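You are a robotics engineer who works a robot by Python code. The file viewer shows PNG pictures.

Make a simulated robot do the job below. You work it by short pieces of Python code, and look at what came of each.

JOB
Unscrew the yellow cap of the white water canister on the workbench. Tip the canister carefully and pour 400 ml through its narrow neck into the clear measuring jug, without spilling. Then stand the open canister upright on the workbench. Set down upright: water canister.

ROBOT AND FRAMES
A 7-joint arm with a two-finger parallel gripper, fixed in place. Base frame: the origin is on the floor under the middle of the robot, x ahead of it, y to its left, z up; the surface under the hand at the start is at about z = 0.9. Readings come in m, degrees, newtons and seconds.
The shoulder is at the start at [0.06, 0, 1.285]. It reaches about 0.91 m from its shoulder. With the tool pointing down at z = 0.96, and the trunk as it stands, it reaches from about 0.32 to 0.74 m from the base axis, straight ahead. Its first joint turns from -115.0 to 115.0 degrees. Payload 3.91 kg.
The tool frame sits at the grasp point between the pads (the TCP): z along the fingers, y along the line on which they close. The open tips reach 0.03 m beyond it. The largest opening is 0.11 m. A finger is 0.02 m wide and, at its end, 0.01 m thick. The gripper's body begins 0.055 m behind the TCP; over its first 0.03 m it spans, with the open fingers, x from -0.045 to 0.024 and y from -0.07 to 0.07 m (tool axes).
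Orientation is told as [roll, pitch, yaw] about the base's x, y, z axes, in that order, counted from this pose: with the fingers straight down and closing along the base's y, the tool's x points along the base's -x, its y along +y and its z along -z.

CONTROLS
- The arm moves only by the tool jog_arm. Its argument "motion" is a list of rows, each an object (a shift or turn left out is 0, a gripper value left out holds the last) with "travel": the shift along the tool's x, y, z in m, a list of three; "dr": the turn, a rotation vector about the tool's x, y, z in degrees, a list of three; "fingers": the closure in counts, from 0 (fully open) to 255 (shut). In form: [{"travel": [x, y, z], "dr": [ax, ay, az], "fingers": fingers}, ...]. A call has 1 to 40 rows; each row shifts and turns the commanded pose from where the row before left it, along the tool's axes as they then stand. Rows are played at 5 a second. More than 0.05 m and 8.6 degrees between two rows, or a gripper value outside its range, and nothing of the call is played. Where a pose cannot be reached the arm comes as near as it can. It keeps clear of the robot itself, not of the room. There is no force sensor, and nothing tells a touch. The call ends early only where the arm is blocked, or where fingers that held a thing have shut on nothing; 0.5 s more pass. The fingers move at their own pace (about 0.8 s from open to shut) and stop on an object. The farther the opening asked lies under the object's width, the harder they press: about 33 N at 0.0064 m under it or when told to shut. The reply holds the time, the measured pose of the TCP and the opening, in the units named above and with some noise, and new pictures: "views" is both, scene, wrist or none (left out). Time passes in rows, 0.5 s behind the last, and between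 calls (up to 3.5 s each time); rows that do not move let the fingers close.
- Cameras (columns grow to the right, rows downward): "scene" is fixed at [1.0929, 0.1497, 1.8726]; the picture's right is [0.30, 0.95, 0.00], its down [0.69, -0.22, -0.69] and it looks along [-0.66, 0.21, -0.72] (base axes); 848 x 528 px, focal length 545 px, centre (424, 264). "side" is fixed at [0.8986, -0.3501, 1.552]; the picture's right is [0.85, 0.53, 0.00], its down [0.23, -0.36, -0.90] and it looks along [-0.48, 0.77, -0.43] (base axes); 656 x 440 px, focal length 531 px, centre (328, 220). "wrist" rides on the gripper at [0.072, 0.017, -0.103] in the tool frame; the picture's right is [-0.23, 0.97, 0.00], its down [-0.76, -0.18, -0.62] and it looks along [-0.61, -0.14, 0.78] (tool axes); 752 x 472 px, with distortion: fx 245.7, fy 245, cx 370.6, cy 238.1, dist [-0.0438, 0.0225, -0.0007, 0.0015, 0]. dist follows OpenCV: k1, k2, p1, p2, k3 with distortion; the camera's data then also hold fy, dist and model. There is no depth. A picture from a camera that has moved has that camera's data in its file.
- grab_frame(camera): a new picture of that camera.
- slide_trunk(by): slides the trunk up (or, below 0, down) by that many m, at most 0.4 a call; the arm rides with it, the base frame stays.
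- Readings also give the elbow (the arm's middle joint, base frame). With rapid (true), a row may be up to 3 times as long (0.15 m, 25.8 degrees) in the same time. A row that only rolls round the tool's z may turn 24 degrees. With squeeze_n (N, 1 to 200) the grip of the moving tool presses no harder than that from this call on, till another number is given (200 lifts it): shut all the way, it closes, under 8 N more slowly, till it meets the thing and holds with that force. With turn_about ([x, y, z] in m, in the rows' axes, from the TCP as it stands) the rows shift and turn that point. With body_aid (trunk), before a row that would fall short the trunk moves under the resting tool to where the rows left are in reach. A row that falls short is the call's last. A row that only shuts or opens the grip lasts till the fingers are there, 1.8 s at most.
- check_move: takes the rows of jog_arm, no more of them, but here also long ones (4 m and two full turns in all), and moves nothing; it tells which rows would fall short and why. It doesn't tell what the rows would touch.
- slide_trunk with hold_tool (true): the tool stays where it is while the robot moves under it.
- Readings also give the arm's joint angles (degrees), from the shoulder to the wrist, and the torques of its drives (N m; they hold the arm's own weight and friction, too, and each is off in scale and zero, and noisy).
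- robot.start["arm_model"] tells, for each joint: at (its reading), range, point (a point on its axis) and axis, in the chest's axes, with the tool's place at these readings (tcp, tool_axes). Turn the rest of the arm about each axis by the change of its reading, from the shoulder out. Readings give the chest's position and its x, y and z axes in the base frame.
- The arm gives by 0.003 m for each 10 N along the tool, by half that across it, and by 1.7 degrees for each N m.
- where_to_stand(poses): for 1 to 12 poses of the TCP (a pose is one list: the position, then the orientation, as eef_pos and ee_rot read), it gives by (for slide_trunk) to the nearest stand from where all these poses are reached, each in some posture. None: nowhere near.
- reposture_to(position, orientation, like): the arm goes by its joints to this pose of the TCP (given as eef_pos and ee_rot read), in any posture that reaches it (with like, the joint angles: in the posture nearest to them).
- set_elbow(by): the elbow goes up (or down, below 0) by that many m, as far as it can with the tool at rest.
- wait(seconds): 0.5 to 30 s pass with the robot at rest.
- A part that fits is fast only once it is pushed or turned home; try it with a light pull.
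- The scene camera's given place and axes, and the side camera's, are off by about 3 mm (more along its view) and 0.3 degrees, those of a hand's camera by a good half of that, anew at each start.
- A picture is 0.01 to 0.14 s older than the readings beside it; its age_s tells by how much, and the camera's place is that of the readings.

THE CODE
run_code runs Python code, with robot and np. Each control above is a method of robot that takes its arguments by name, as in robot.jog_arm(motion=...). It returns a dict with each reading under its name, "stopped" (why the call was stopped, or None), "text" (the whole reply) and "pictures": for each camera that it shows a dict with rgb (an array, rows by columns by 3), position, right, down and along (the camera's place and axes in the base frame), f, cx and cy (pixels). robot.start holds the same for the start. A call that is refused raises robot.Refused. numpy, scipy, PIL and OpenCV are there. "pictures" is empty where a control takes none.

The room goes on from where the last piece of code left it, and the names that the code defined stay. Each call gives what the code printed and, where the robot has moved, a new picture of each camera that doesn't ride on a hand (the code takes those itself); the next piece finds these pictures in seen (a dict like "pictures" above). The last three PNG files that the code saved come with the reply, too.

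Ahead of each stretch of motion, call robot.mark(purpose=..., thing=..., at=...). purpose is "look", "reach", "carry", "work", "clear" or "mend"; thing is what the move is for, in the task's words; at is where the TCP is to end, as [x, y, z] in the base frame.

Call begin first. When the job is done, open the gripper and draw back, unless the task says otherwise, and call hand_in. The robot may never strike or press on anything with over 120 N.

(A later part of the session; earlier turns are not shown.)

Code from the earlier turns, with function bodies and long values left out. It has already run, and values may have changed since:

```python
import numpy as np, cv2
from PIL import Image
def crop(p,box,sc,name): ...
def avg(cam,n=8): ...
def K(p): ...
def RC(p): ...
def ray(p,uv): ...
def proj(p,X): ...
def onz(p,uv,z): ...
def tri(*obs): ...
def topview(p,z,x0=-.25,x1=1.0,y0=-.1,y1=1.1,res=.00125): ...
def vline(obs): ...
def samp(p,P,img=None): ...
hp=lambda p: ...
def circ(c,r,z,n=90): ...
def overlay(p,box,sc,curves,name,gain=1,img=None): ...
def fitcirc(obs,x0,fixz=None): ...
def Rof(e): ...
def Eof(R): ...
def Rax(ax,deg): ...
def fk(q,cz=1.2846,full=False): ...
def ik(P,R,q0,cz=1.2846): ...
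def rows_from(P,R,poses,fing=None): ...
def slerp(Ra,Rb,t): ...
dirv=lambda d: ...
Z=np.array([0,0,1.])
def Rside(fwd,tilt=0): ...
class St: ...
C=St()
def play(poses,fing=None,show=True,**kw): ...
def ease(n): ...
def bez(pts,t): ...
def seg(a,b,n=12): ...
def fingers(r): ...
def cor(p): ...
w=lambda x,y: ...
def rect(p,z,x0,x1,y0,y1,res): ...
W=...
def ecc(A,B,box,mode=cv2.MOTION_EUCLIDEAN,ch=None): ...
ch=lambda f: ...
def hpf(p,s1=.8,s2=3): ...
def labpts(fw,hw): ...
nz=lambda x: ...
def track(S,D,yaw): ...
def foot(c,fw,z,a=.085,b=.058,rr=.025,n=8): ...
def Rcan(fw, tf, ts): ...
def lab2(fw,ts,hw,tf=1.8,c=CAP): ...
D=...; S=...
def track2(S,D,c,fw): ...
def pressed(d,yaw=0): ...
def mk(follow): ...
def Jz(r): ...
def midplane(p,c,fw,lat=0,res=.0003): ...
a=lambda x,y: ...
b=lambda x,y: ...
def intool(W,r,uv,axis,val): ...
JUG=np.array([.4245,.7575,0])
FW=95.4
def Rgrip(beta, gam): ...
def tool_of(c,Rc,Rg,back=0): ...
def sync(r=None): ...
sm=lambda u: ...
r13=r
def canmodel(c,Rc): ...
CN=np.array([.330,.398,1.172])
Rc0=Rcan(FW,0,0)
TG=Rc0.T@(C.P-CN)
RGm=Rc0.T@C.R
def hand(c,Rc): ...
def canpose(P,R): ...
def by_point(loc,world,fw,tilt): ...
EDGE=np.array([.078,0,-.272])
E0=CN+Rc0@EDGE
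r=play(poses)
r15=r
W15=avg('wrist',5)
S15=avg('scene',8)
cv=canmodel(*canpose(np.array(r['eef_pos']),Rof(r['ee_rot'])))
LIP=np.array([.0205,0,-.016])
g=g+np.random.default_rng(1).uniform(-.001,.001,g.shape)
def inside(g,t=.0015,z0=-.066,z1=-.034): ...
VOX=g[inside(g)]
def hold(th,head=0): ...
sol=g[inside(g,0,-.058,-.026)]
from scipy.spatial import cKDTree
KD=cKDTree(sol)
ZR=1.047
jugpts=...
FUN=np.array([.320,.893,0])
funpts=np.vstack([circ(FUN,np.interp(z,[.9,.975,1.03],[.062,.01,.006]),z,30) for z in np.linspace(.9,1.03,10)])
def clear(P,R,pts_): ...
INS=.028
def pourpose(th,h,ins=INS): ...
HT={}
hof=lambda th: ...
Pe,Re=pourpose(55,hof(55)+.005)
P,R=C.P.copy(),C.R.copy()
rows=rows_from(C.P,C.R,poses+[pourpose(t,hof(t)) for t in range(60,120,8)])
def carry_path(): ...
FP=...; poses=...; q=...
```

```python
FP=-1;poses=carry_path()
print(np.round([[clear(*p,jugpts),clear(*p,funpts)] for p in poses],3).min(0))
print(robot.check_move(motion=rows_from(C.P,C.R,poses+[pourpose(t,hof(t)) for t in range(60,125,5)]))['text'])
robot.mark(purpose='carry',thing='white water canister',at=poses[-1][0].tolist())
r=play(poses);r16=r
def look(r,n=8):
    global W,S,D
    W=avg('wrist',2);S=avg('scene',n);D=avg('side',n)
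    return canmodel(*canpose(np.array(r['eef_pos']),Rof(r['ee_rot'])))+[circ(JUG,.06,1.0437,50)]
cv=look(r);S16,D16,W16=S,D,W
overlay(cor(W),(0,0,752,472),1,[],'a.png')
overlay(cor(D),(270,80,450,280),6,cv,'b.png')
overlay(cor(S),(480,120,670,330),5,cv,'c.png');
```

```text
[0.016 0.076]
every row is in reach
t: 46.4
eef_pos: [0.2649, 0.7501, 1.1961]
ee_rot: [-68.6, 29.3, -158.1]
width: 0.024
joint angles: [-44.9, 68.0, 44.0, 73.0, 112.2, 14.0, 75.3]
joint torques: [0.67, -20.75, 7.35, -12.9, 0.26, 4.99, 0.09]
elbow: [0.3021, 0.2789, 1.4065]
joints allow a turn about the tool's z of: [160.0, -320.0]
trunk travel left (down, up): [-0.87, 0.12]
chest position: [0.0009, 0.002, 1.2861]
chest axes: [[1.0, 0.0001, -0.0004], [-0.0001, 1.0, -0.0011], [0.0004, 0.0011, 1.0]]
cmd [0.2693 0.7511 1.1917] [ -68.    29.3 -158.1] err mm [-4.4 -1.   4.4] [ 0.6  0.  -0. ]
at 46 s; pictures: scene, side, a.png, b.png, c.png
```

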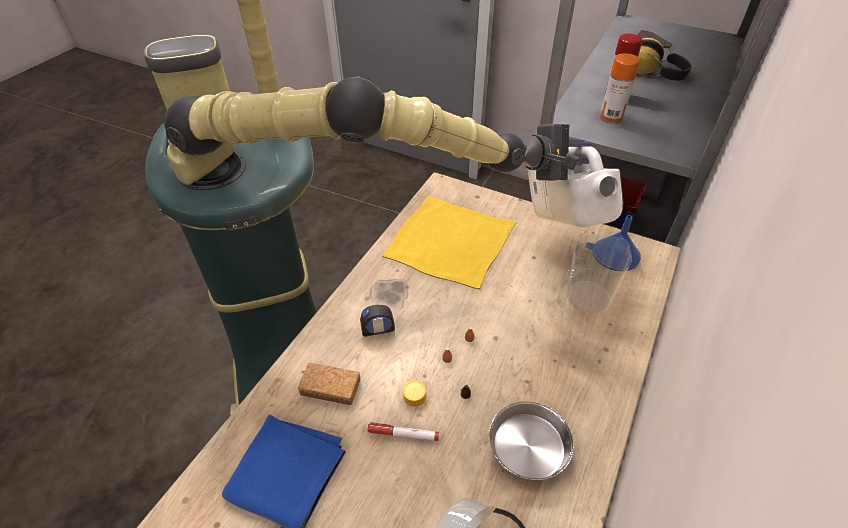

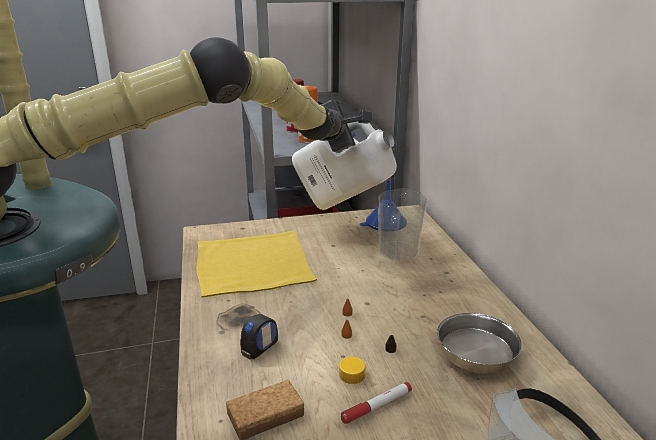

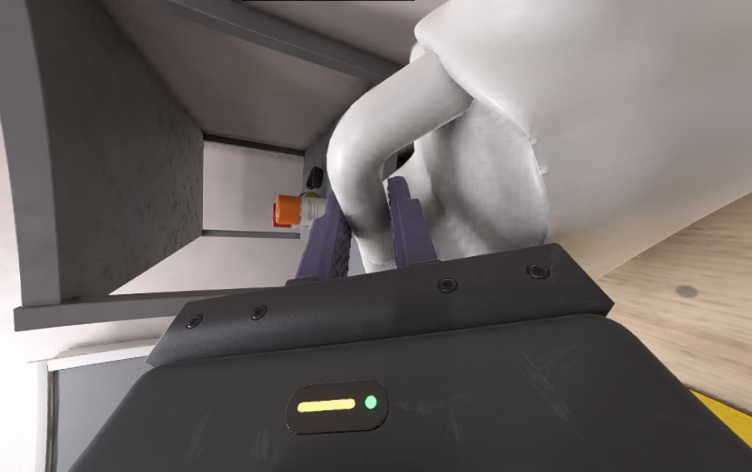

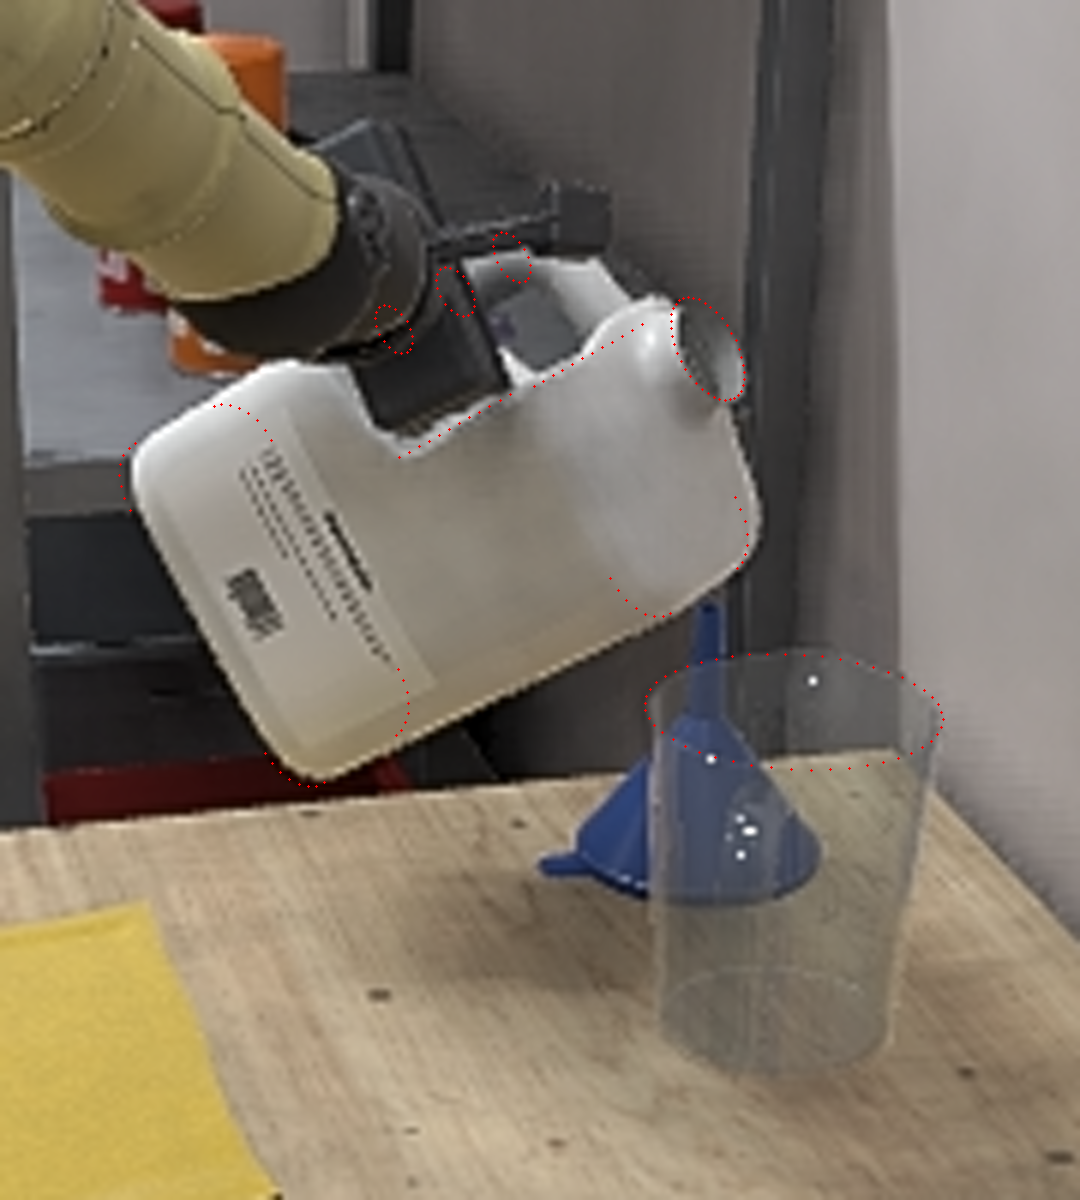

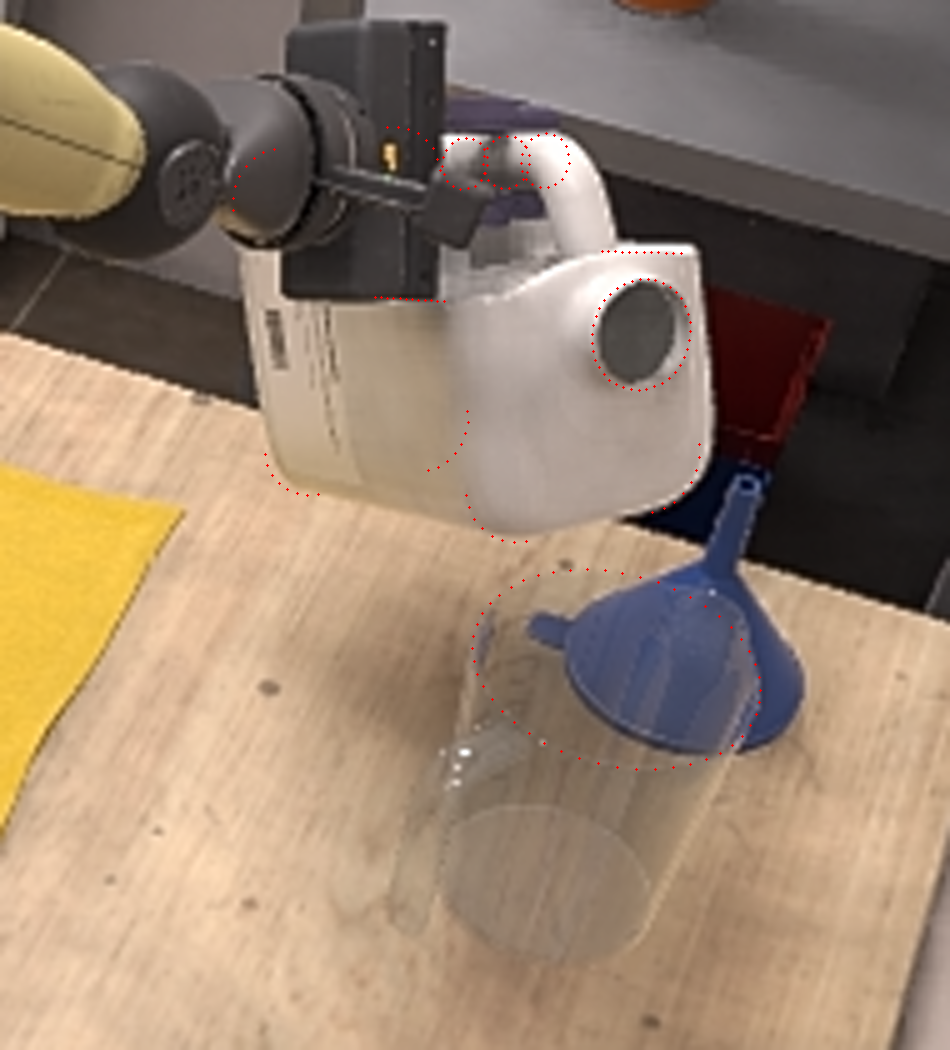

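```python
def state(r):
    c,Rc=canpose(np.array(r['eef_pos']),Rof(r['ee_rot']));lip=c+Rc@LIP
    print('tilt %.1f'%np.degrees(np.arccos(Rc[2,2])),'side %.1f'%np.degrees(Rc[2,1]),'lip-jug',lip-JUG-Z*ZR,'mouth',c+Rc@[0,0,-.016],'clear %.3f'%clear(np.array(r['eef_pos']),Rof(r['ee_rot']),jugpts),'t',r['t'],'w',r['width'],r['joint torques'])
state(r);print(tri((cor(S),(480+637/5,120+331/5)),(cor(D),(270+711/6,80+351/6))))
sync();off0=C.P-pourpose(55,hof(55))[0];Roff=pourpose(55,hof(55))[1].T@C.R
poses=[]
for t in ease(12):
    th=55+23*t;p,R=pourpose(th,hof(th));poses.append((p+off0*(1-t),R@slerp(Roff,np.eye(3),t)))
robot.mark(purpose='work',thing='white water canister',at=pourpose(100,hof(100))[0].tolist())
r=play(poses);state(r);TH=78
def pics(r,cvs=True):
    cv=look(r)
    overlay(cor(D),(300,100,450,275),6,cv if cvs else [],'b.png')
    overlay(cor(S),(530,150,670,325),6,cv if cvs else [],'c.png')
pics(r);S17,D17,W17=S,D,W
```

```text
tilt 55.2 side 0.5 lip-jug [-0.0355  0.0004  0.1231] mouth [0.3773 0.7578 1.1869] clear 0.022 t 46.4 w 0.024 [0.67, -20.75, 7.35, -12.9, 0.26, 4.99, 0.09]
(array([0.3792, 0.7554, 1.1888]), [array([0.3, 0.8]), array([-0.5, -0.6])])
t: 49.5
eef_pos: [0.2911, 0.7506, 1.2044]
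ee_rot: [-76.7, 8.2, -160.9]
width: 0.024
joint angles: [-42.6, 71.6, 44.7, 65.9, 81.8, 22.5, 123.6]
joint torques: [-0.37, -21.87, 7.72, -11.76, 1.06, 4.14, 0.63]
elbow: [0.3206, 0.2767, 1.3837]
joints allow a turn about the tool's z of: [40.0, -360.0]
trunk travel left (down, up): [-0.87, 0.12]
chest position: [0.0008, 0.0019, 1.2856]
chest axes: [[1.0, 0.0001, -0.0005], [-0.0001, 1.0, -0.0013], [0.0005, 0.0013, 1.0]]
cmd [0.2892 0.7508 1.2048] [ -76.8    7.8 -160.9] err mm [ 1.9 -0.2 -0.4] [-0.1  0.1 -0.4]
tilt 77.6 side 0.0 lip-jug [-0.0286  0.0004  0.086 ] mouth [0.3915 0.758  1.153 ] clear 0.013 t 49.5 w 0.024 [-0.37, -21.87, 7.72, -11.76, 1.06, 4.14, 0.63]
at 50 s; pictures: scene, side, b.png, c.png
```

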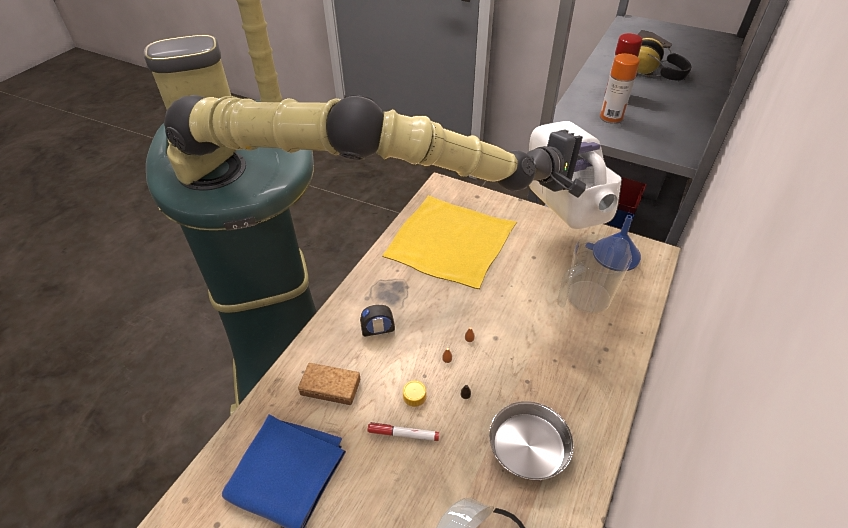

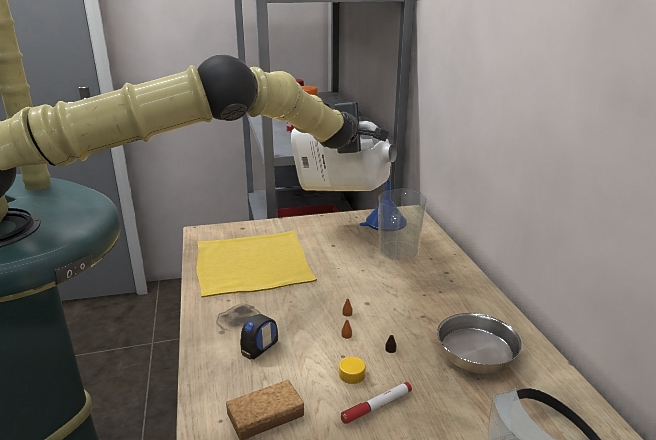

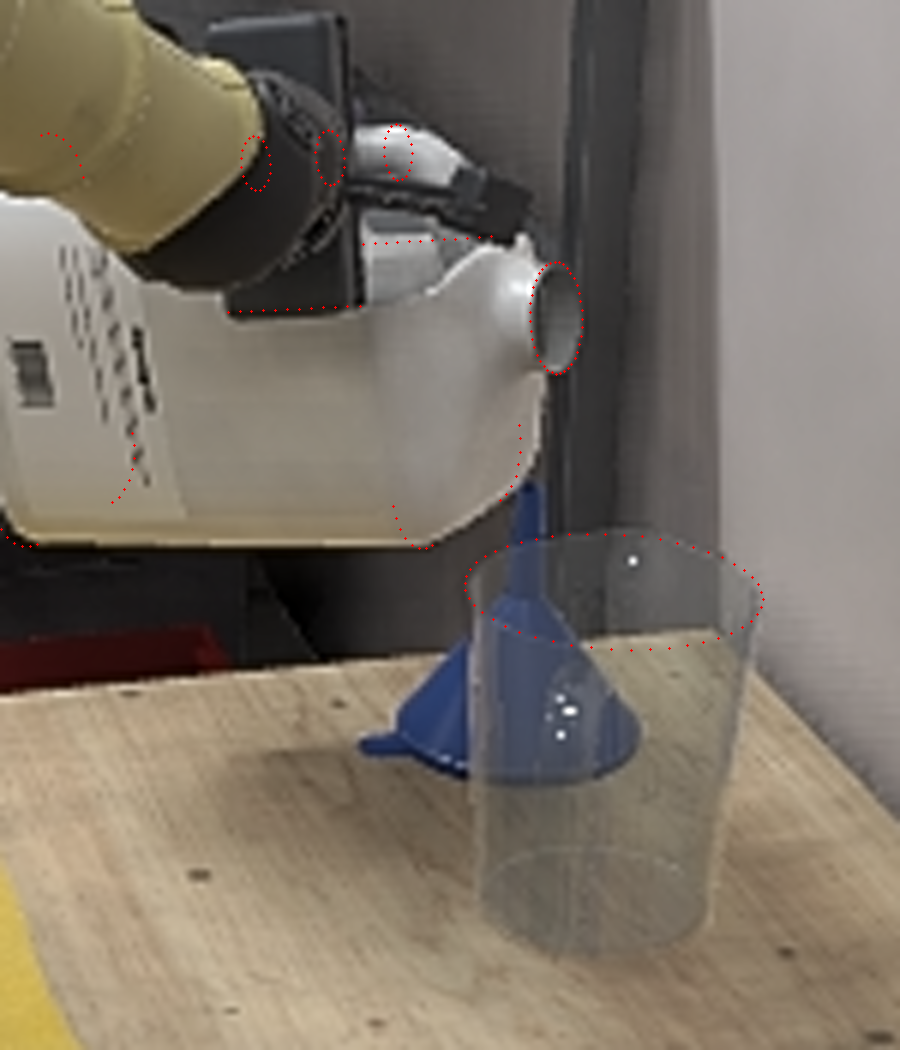

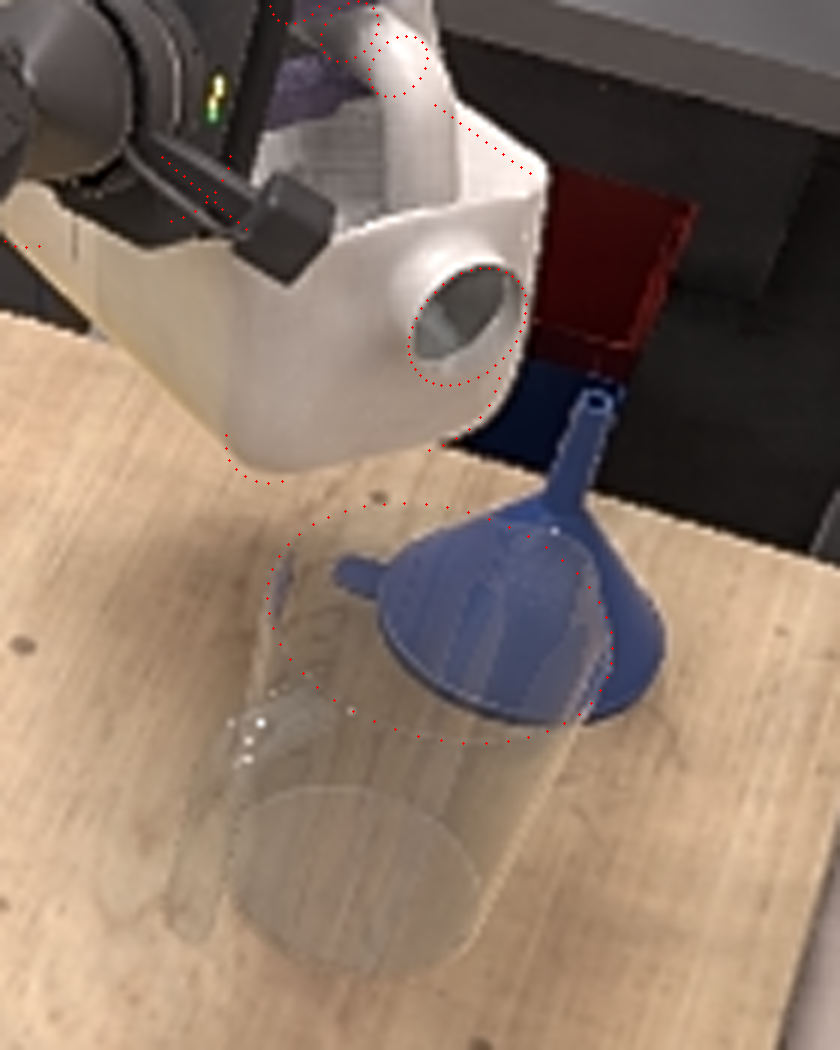

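```python
def tip(to,n,hold=0):
    global TH
    poses=[pourpose(t,hof(t)) for t in TH+(to-TH)*ease(n)];poses+=[poses[-1]]*hold
    r=play(poses,show=False);TH=to;state(r);return r
r=tip(84,6);pics(r,False);S18,D18=S,D
```

```text
tilt 84.2 side -0.5 lip-jug [-0.03    0.0005  0.0778] mouth [0.3924 0.7582 1.1452] clear 0.011 t 51.0 w 0.024 [0.04, -21.53, 7.86, -12.44, 1.33, 3.73, 0.43]
at 51 s; pictures: scene, side, b.png, c.png
```

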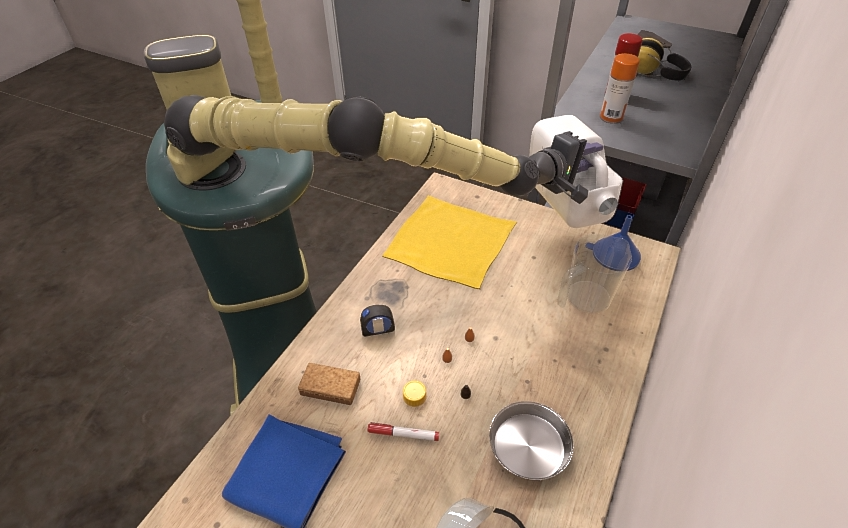

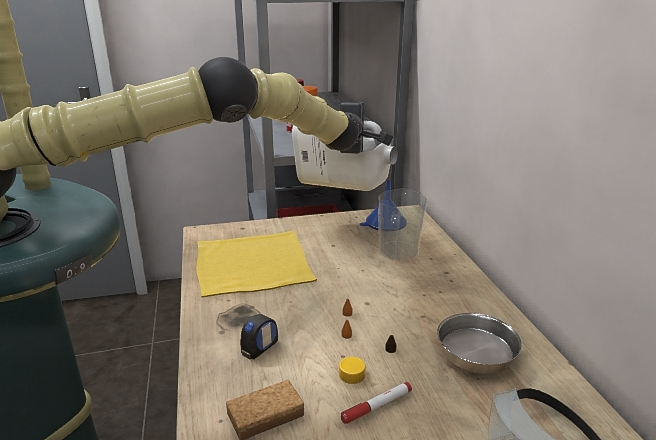

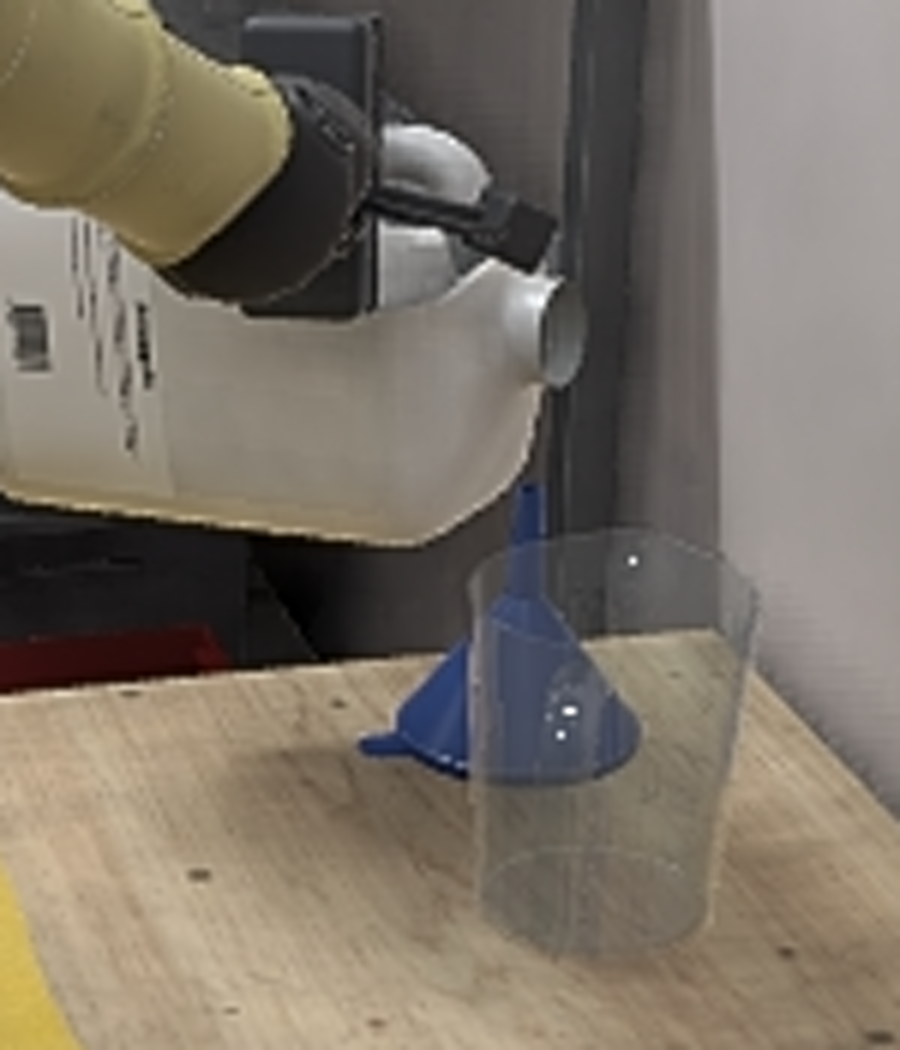

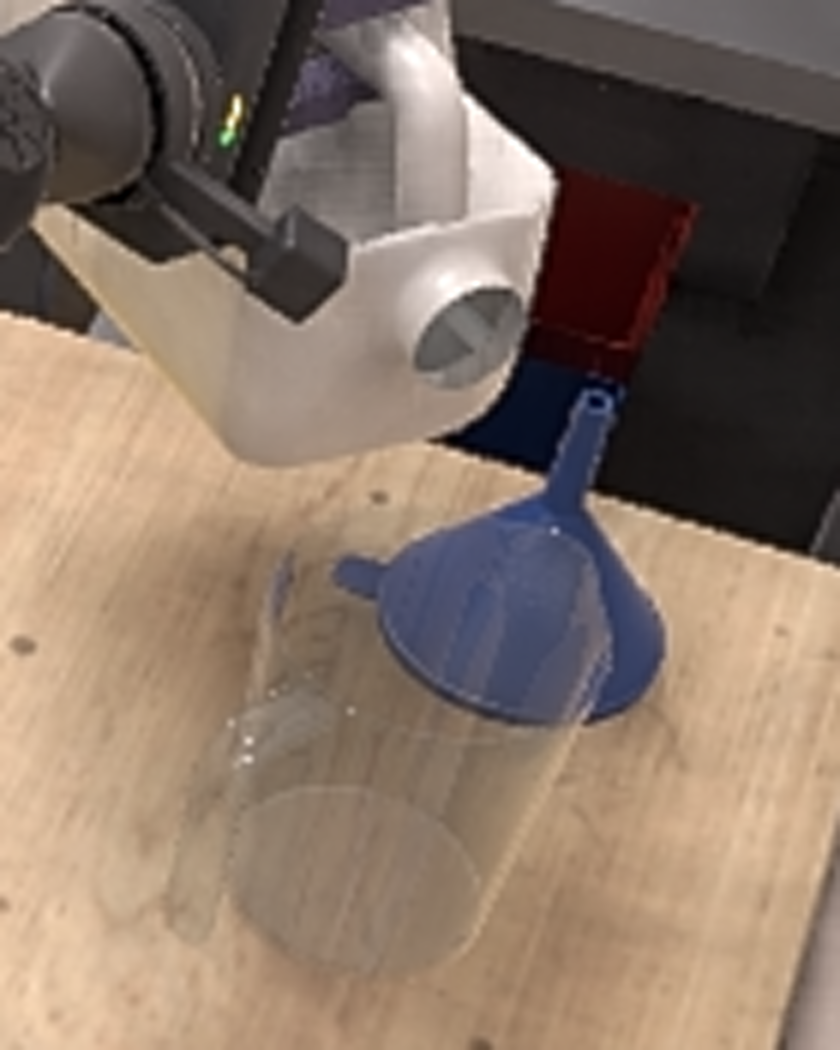

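```python
look(r)
Image.fromarray(np.hstack([overlay(p,(590,185,628,225),12,[],None,gain=1.5) for p in(S17,S18,S)])).save('a.png')
Image.fromarray(np.hstack([overlay(p,(375,135,413,175),12,[],None,gain=1.5) for p in(D17,D18,D)])).save('b.png')
def dif(p,q,box,sc,cv=[],gain=6): return overlay(cor(p),box,sc,cv,None,img=(p['f32']-q['f32'])*gain+128)
Image.fromarray(np.hstack([dif(S,S17,(545,190,655,325),6),dif(D,D17,(350,135,450,270),6)])).save('c.png')
```

```text
at 51 s; pictures: a.png, b.png, c.png
```

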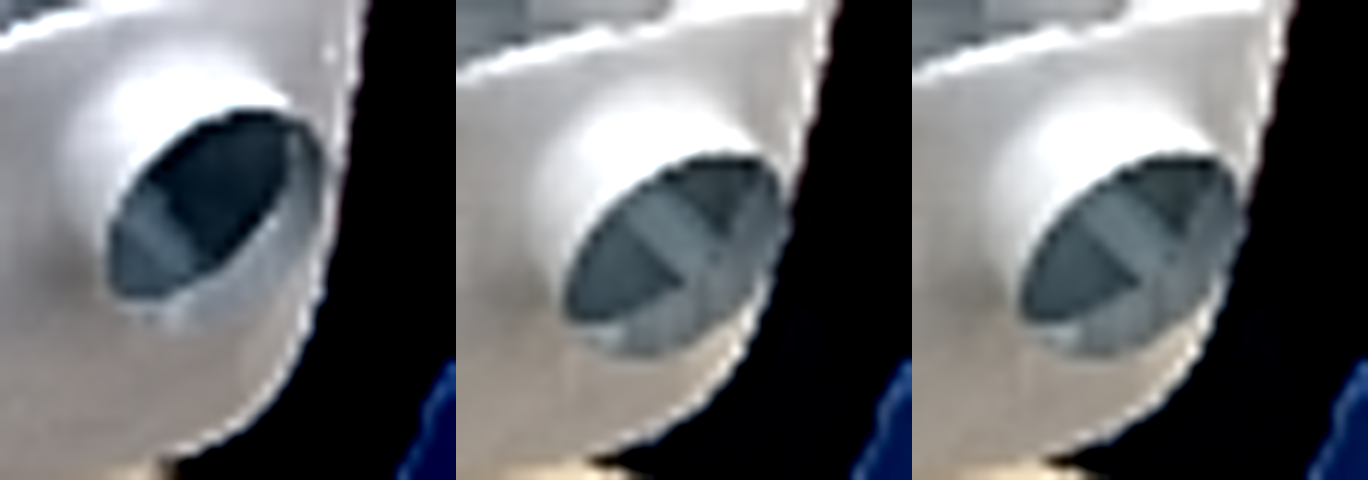

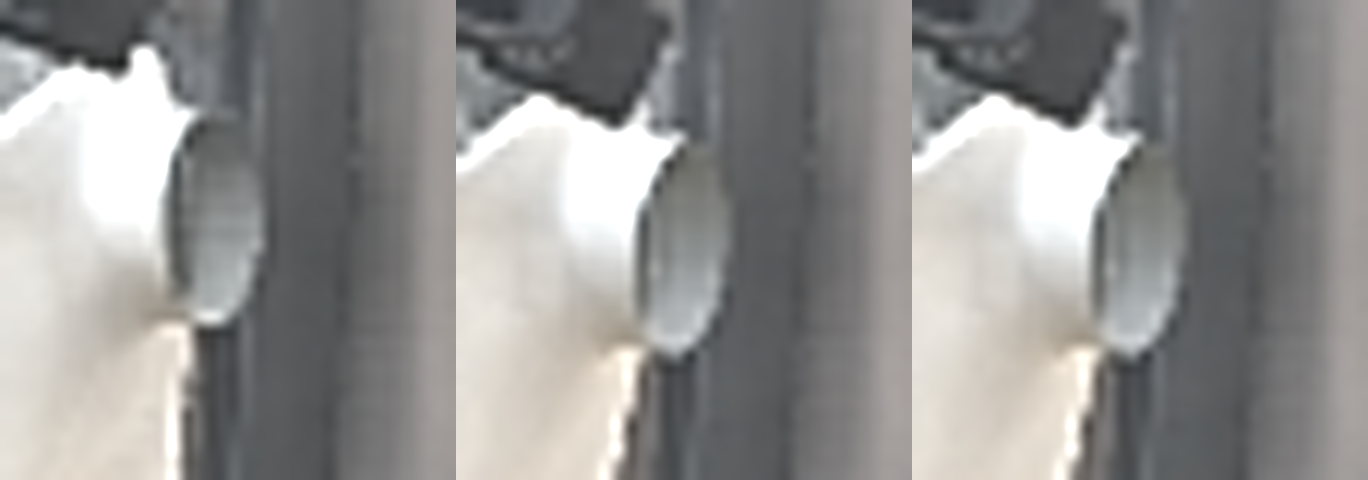

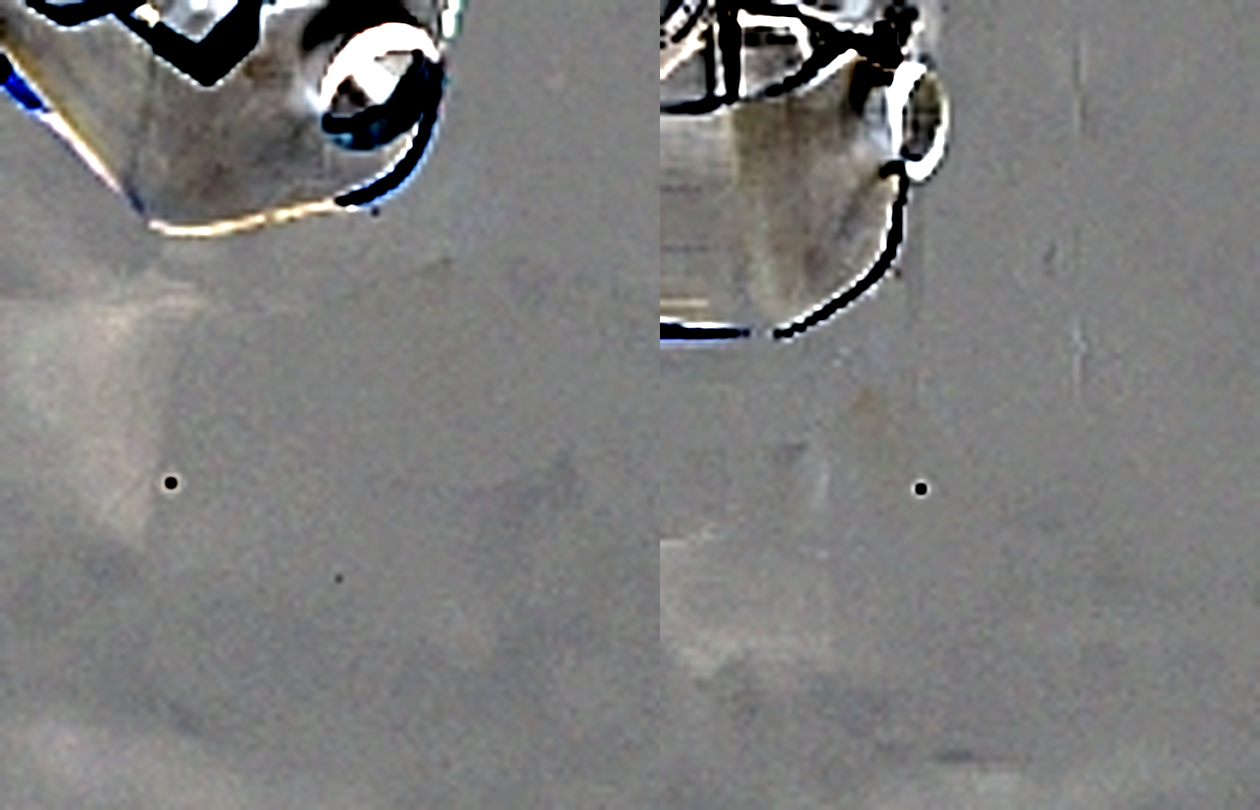

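```python
SE,DE=S,D
rin=lambda z:np.interp(z,[.9005,1.0437],[.0471,.0578])
zs=np.linspace(.9025,1.04,400);vs=np.r_[0,np.cumsum(np.pi*rin(zs[1:])**2*np.diff(zs))]*1e6
zofv=lambda v:np.interp(v,vs,zs)
print([(v,round((zofv(v)-.9005)*1000,1)) for v in range(125,1001,125)],zofv(400))
lev=lambda v,n=40:circ((.4247,.7575),rin(zofv(v)),zofv(v),n)
def jugpics(r,levels=(),n=8):
    look(r,n);cv=[lev(v) for v in levels]
    Image.fromarray(np.hstack([overlay(cor(S),(545,190,655,325),7,[],None),overlay(cor(D),(350,135,450,270),7,[],None)])).save('b.png')
    Image.fromarray(np.hstack([dif(S,SE,(545,190,655,325),7,cv,4),dif(D,DE,(350,135,450,270),7,cv,4)])).save('c.png')
r=tip(86,4);jugpics(r)
```

```text
[(125, np.float64(19.3)), (250, np.float64(35.8)), (375, np.float64(51.5)), (500, np.float64(66.5)), (625, np.float64(80.8)), (750, np.float64(94.6)), (875, np.float64(108.0)), (1000, np.float64(120.8))] 0.9550191927594288
tilt 85.8 side -0.2 lip-jug [-0.03    0.0015  0.0753] mouth [0.393  0.7591 1.1427] clear 0.011 t 52.2 w 0.024 [-0.35, -22.25, 7.49, -12.31, 1.41, 3.83, 0.56]
at 52 s; pictures: scene, side, b.png, c.png
```

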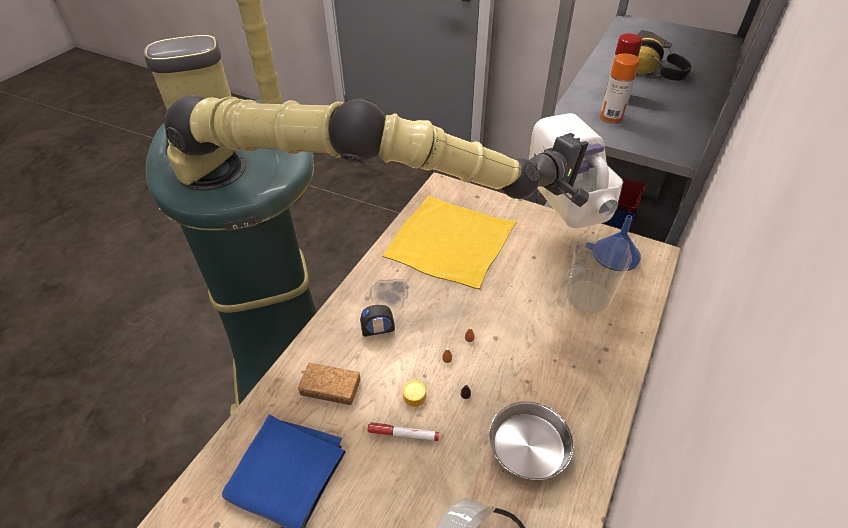

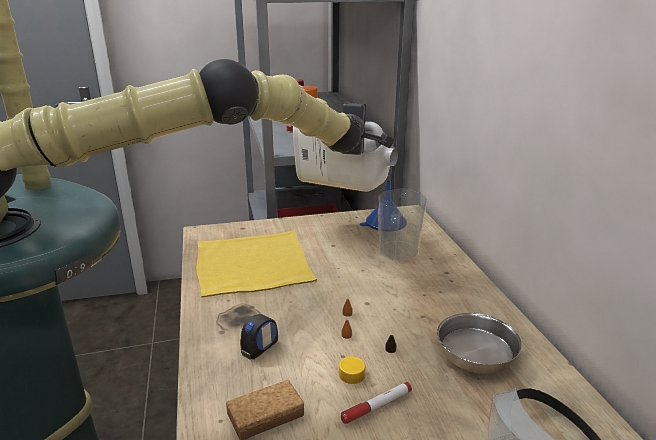

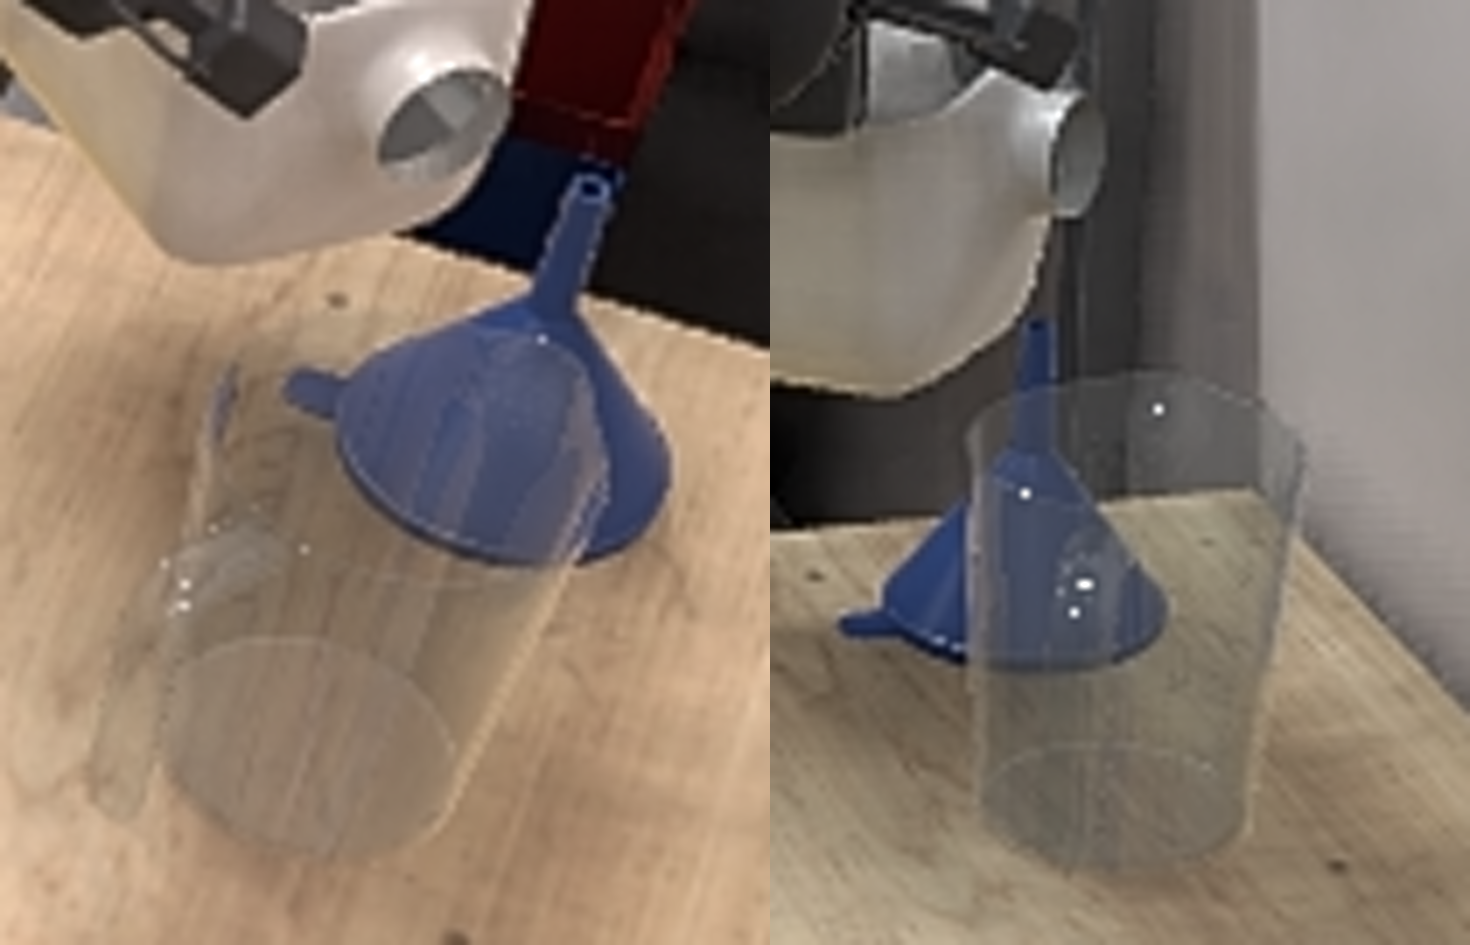

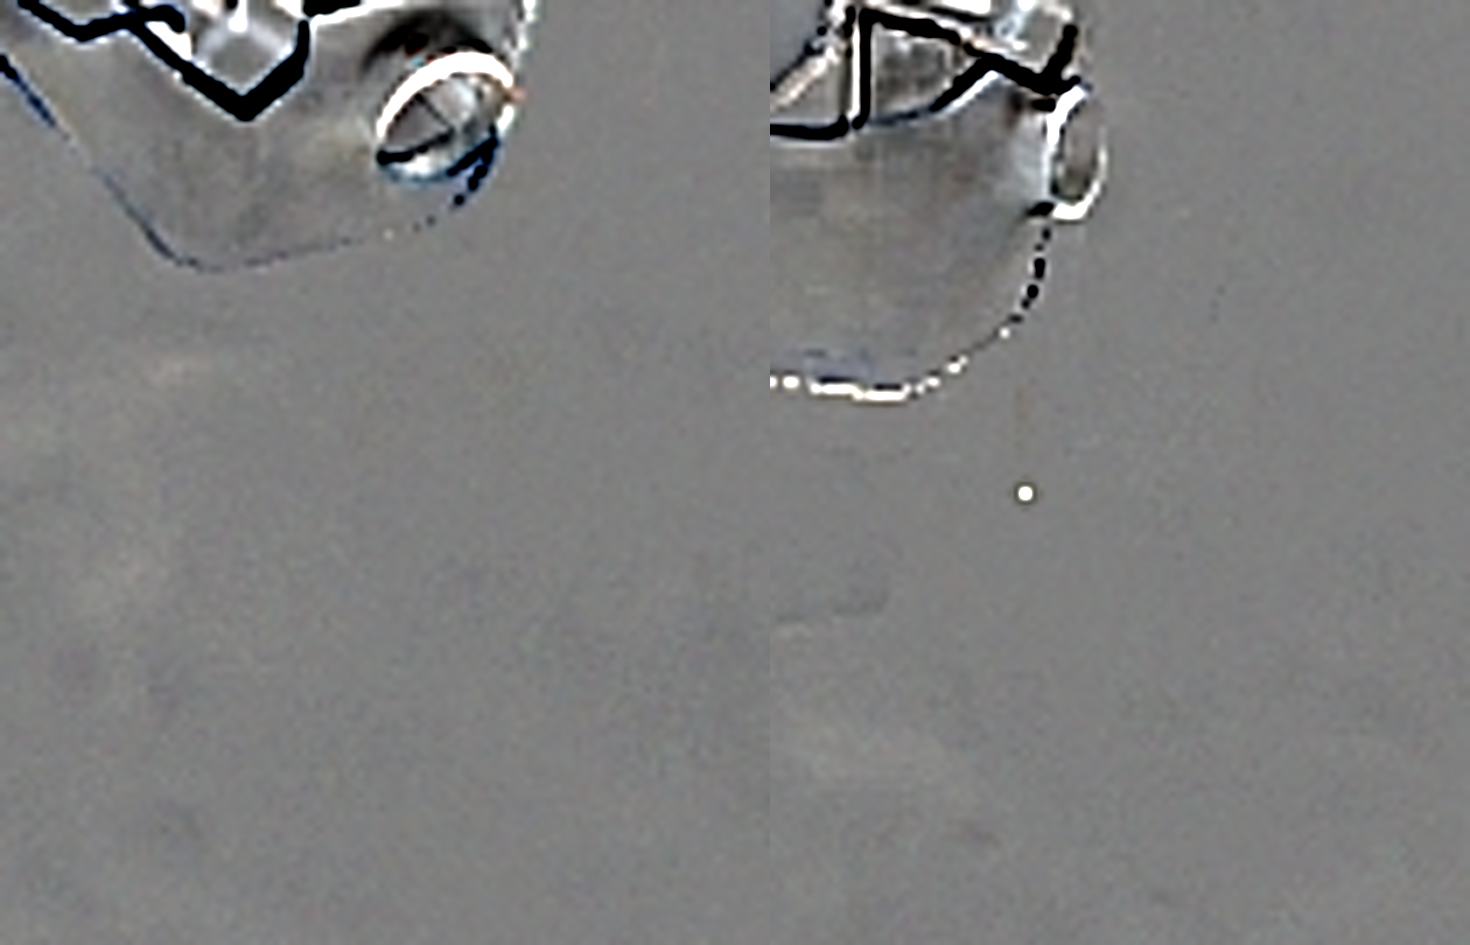

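```python
SE,DE=S,D
r=tip(90,5);jugpics(r)
```

```text
tilt 90.0 side -0.2 lip-jug [-0.0289  0.0012  0.0659] mouth [0.3956 0.7588 1.1334] clear 0.010 t 53.8 w 0.024 [-0.01, -22.02, 7.1, -12.23, 1.47, 3.86, 0.53]
at 54 s; pictures: scene, side, b.png, c.png
```

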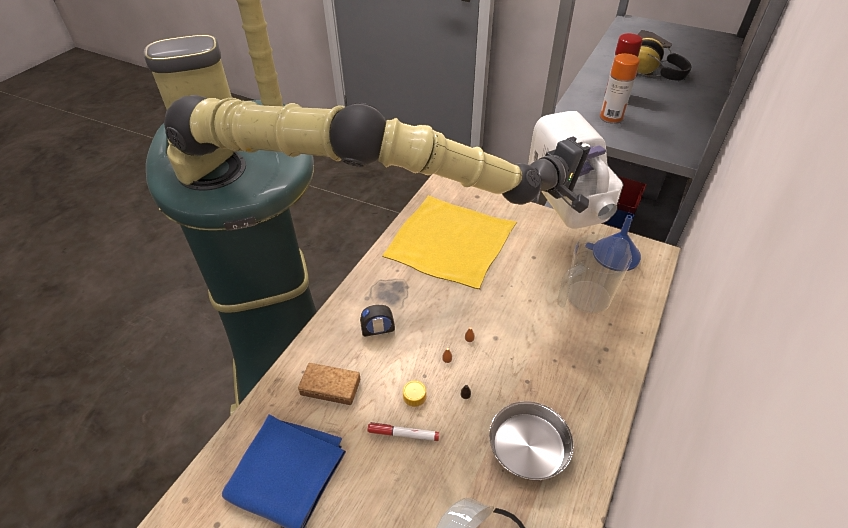

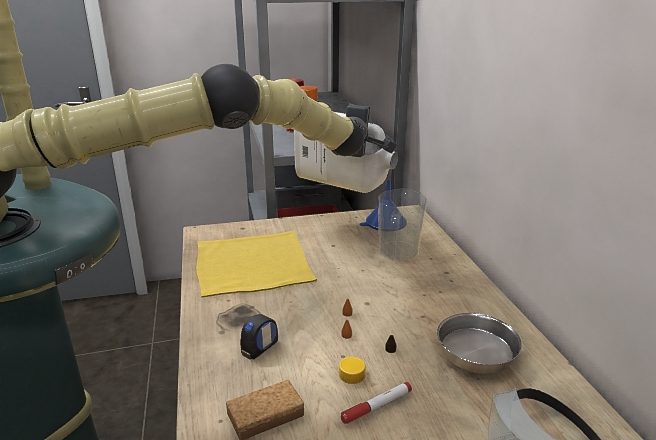

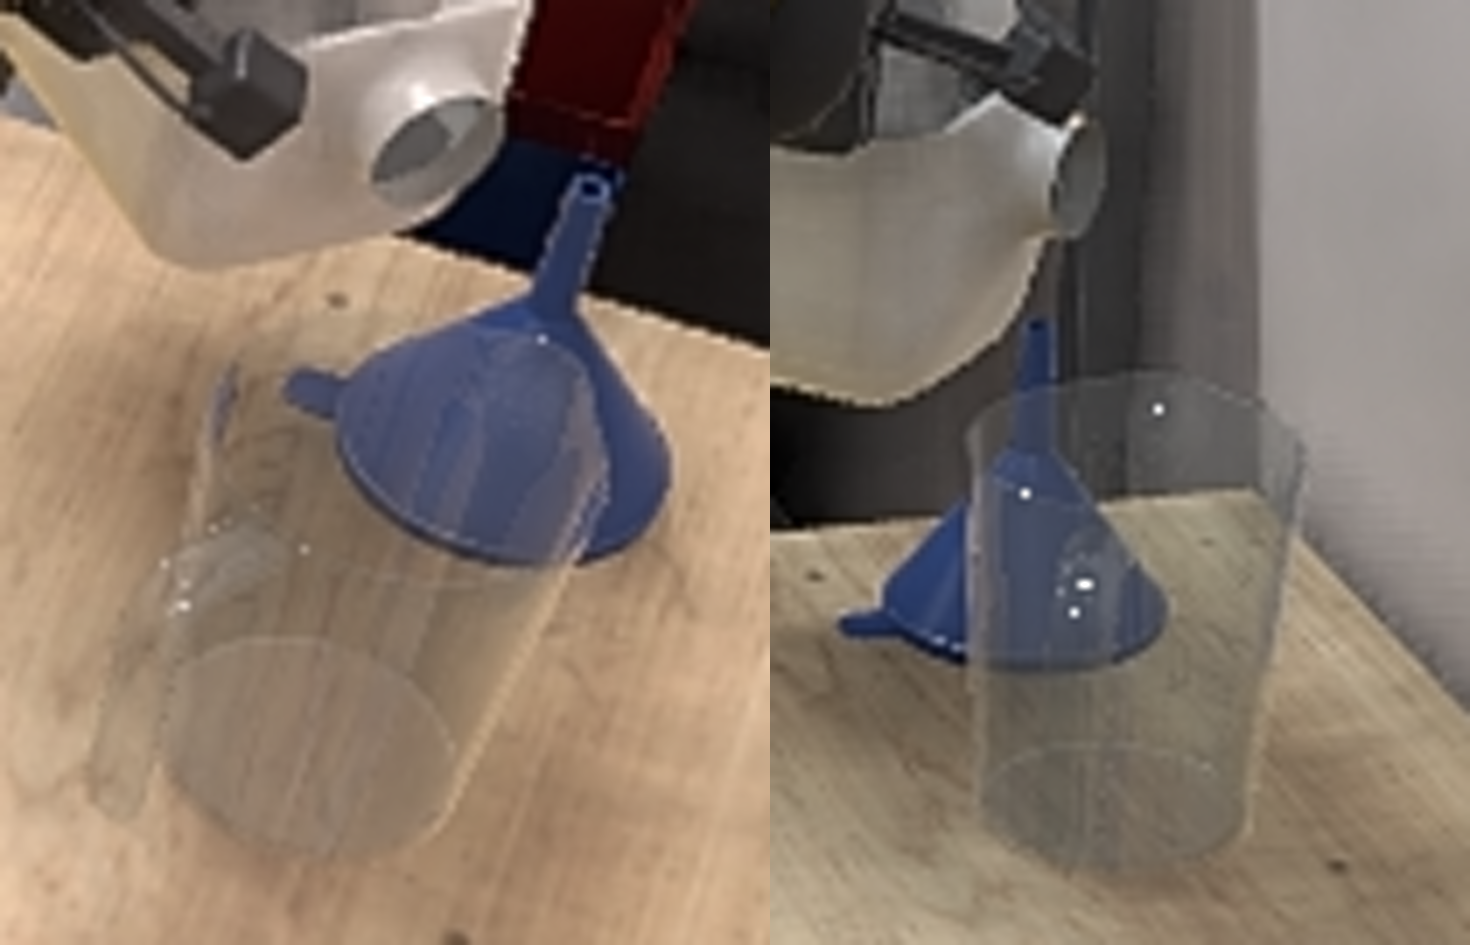

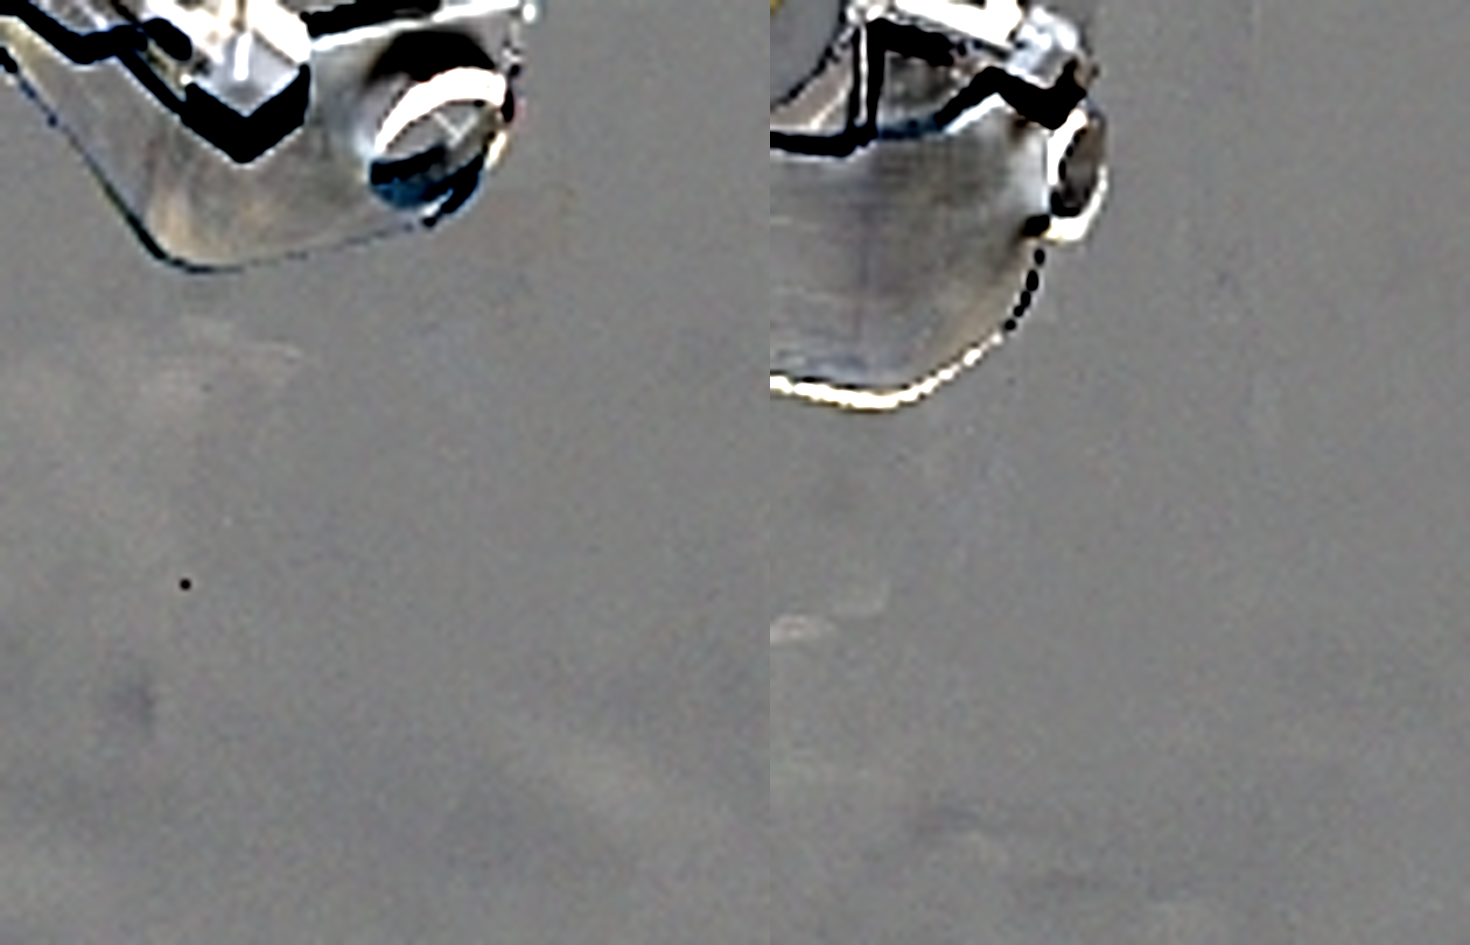

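```python
SE,DE=S,D
r=tip(94,5);jugpics(r)
```

```text
tilt 93.6 side 0.1 lip-jug [-0.0288  0.0019  0.058 ] mouth [0.397  0.7593 1.1255] clear 0.011 t 55.4 w 0.024 [-0.1, -22.49, 7.2, -12.57, 1.46, 4.03, 0.57]
at 57 s; pictures: scene, side, b.png, c.png
```

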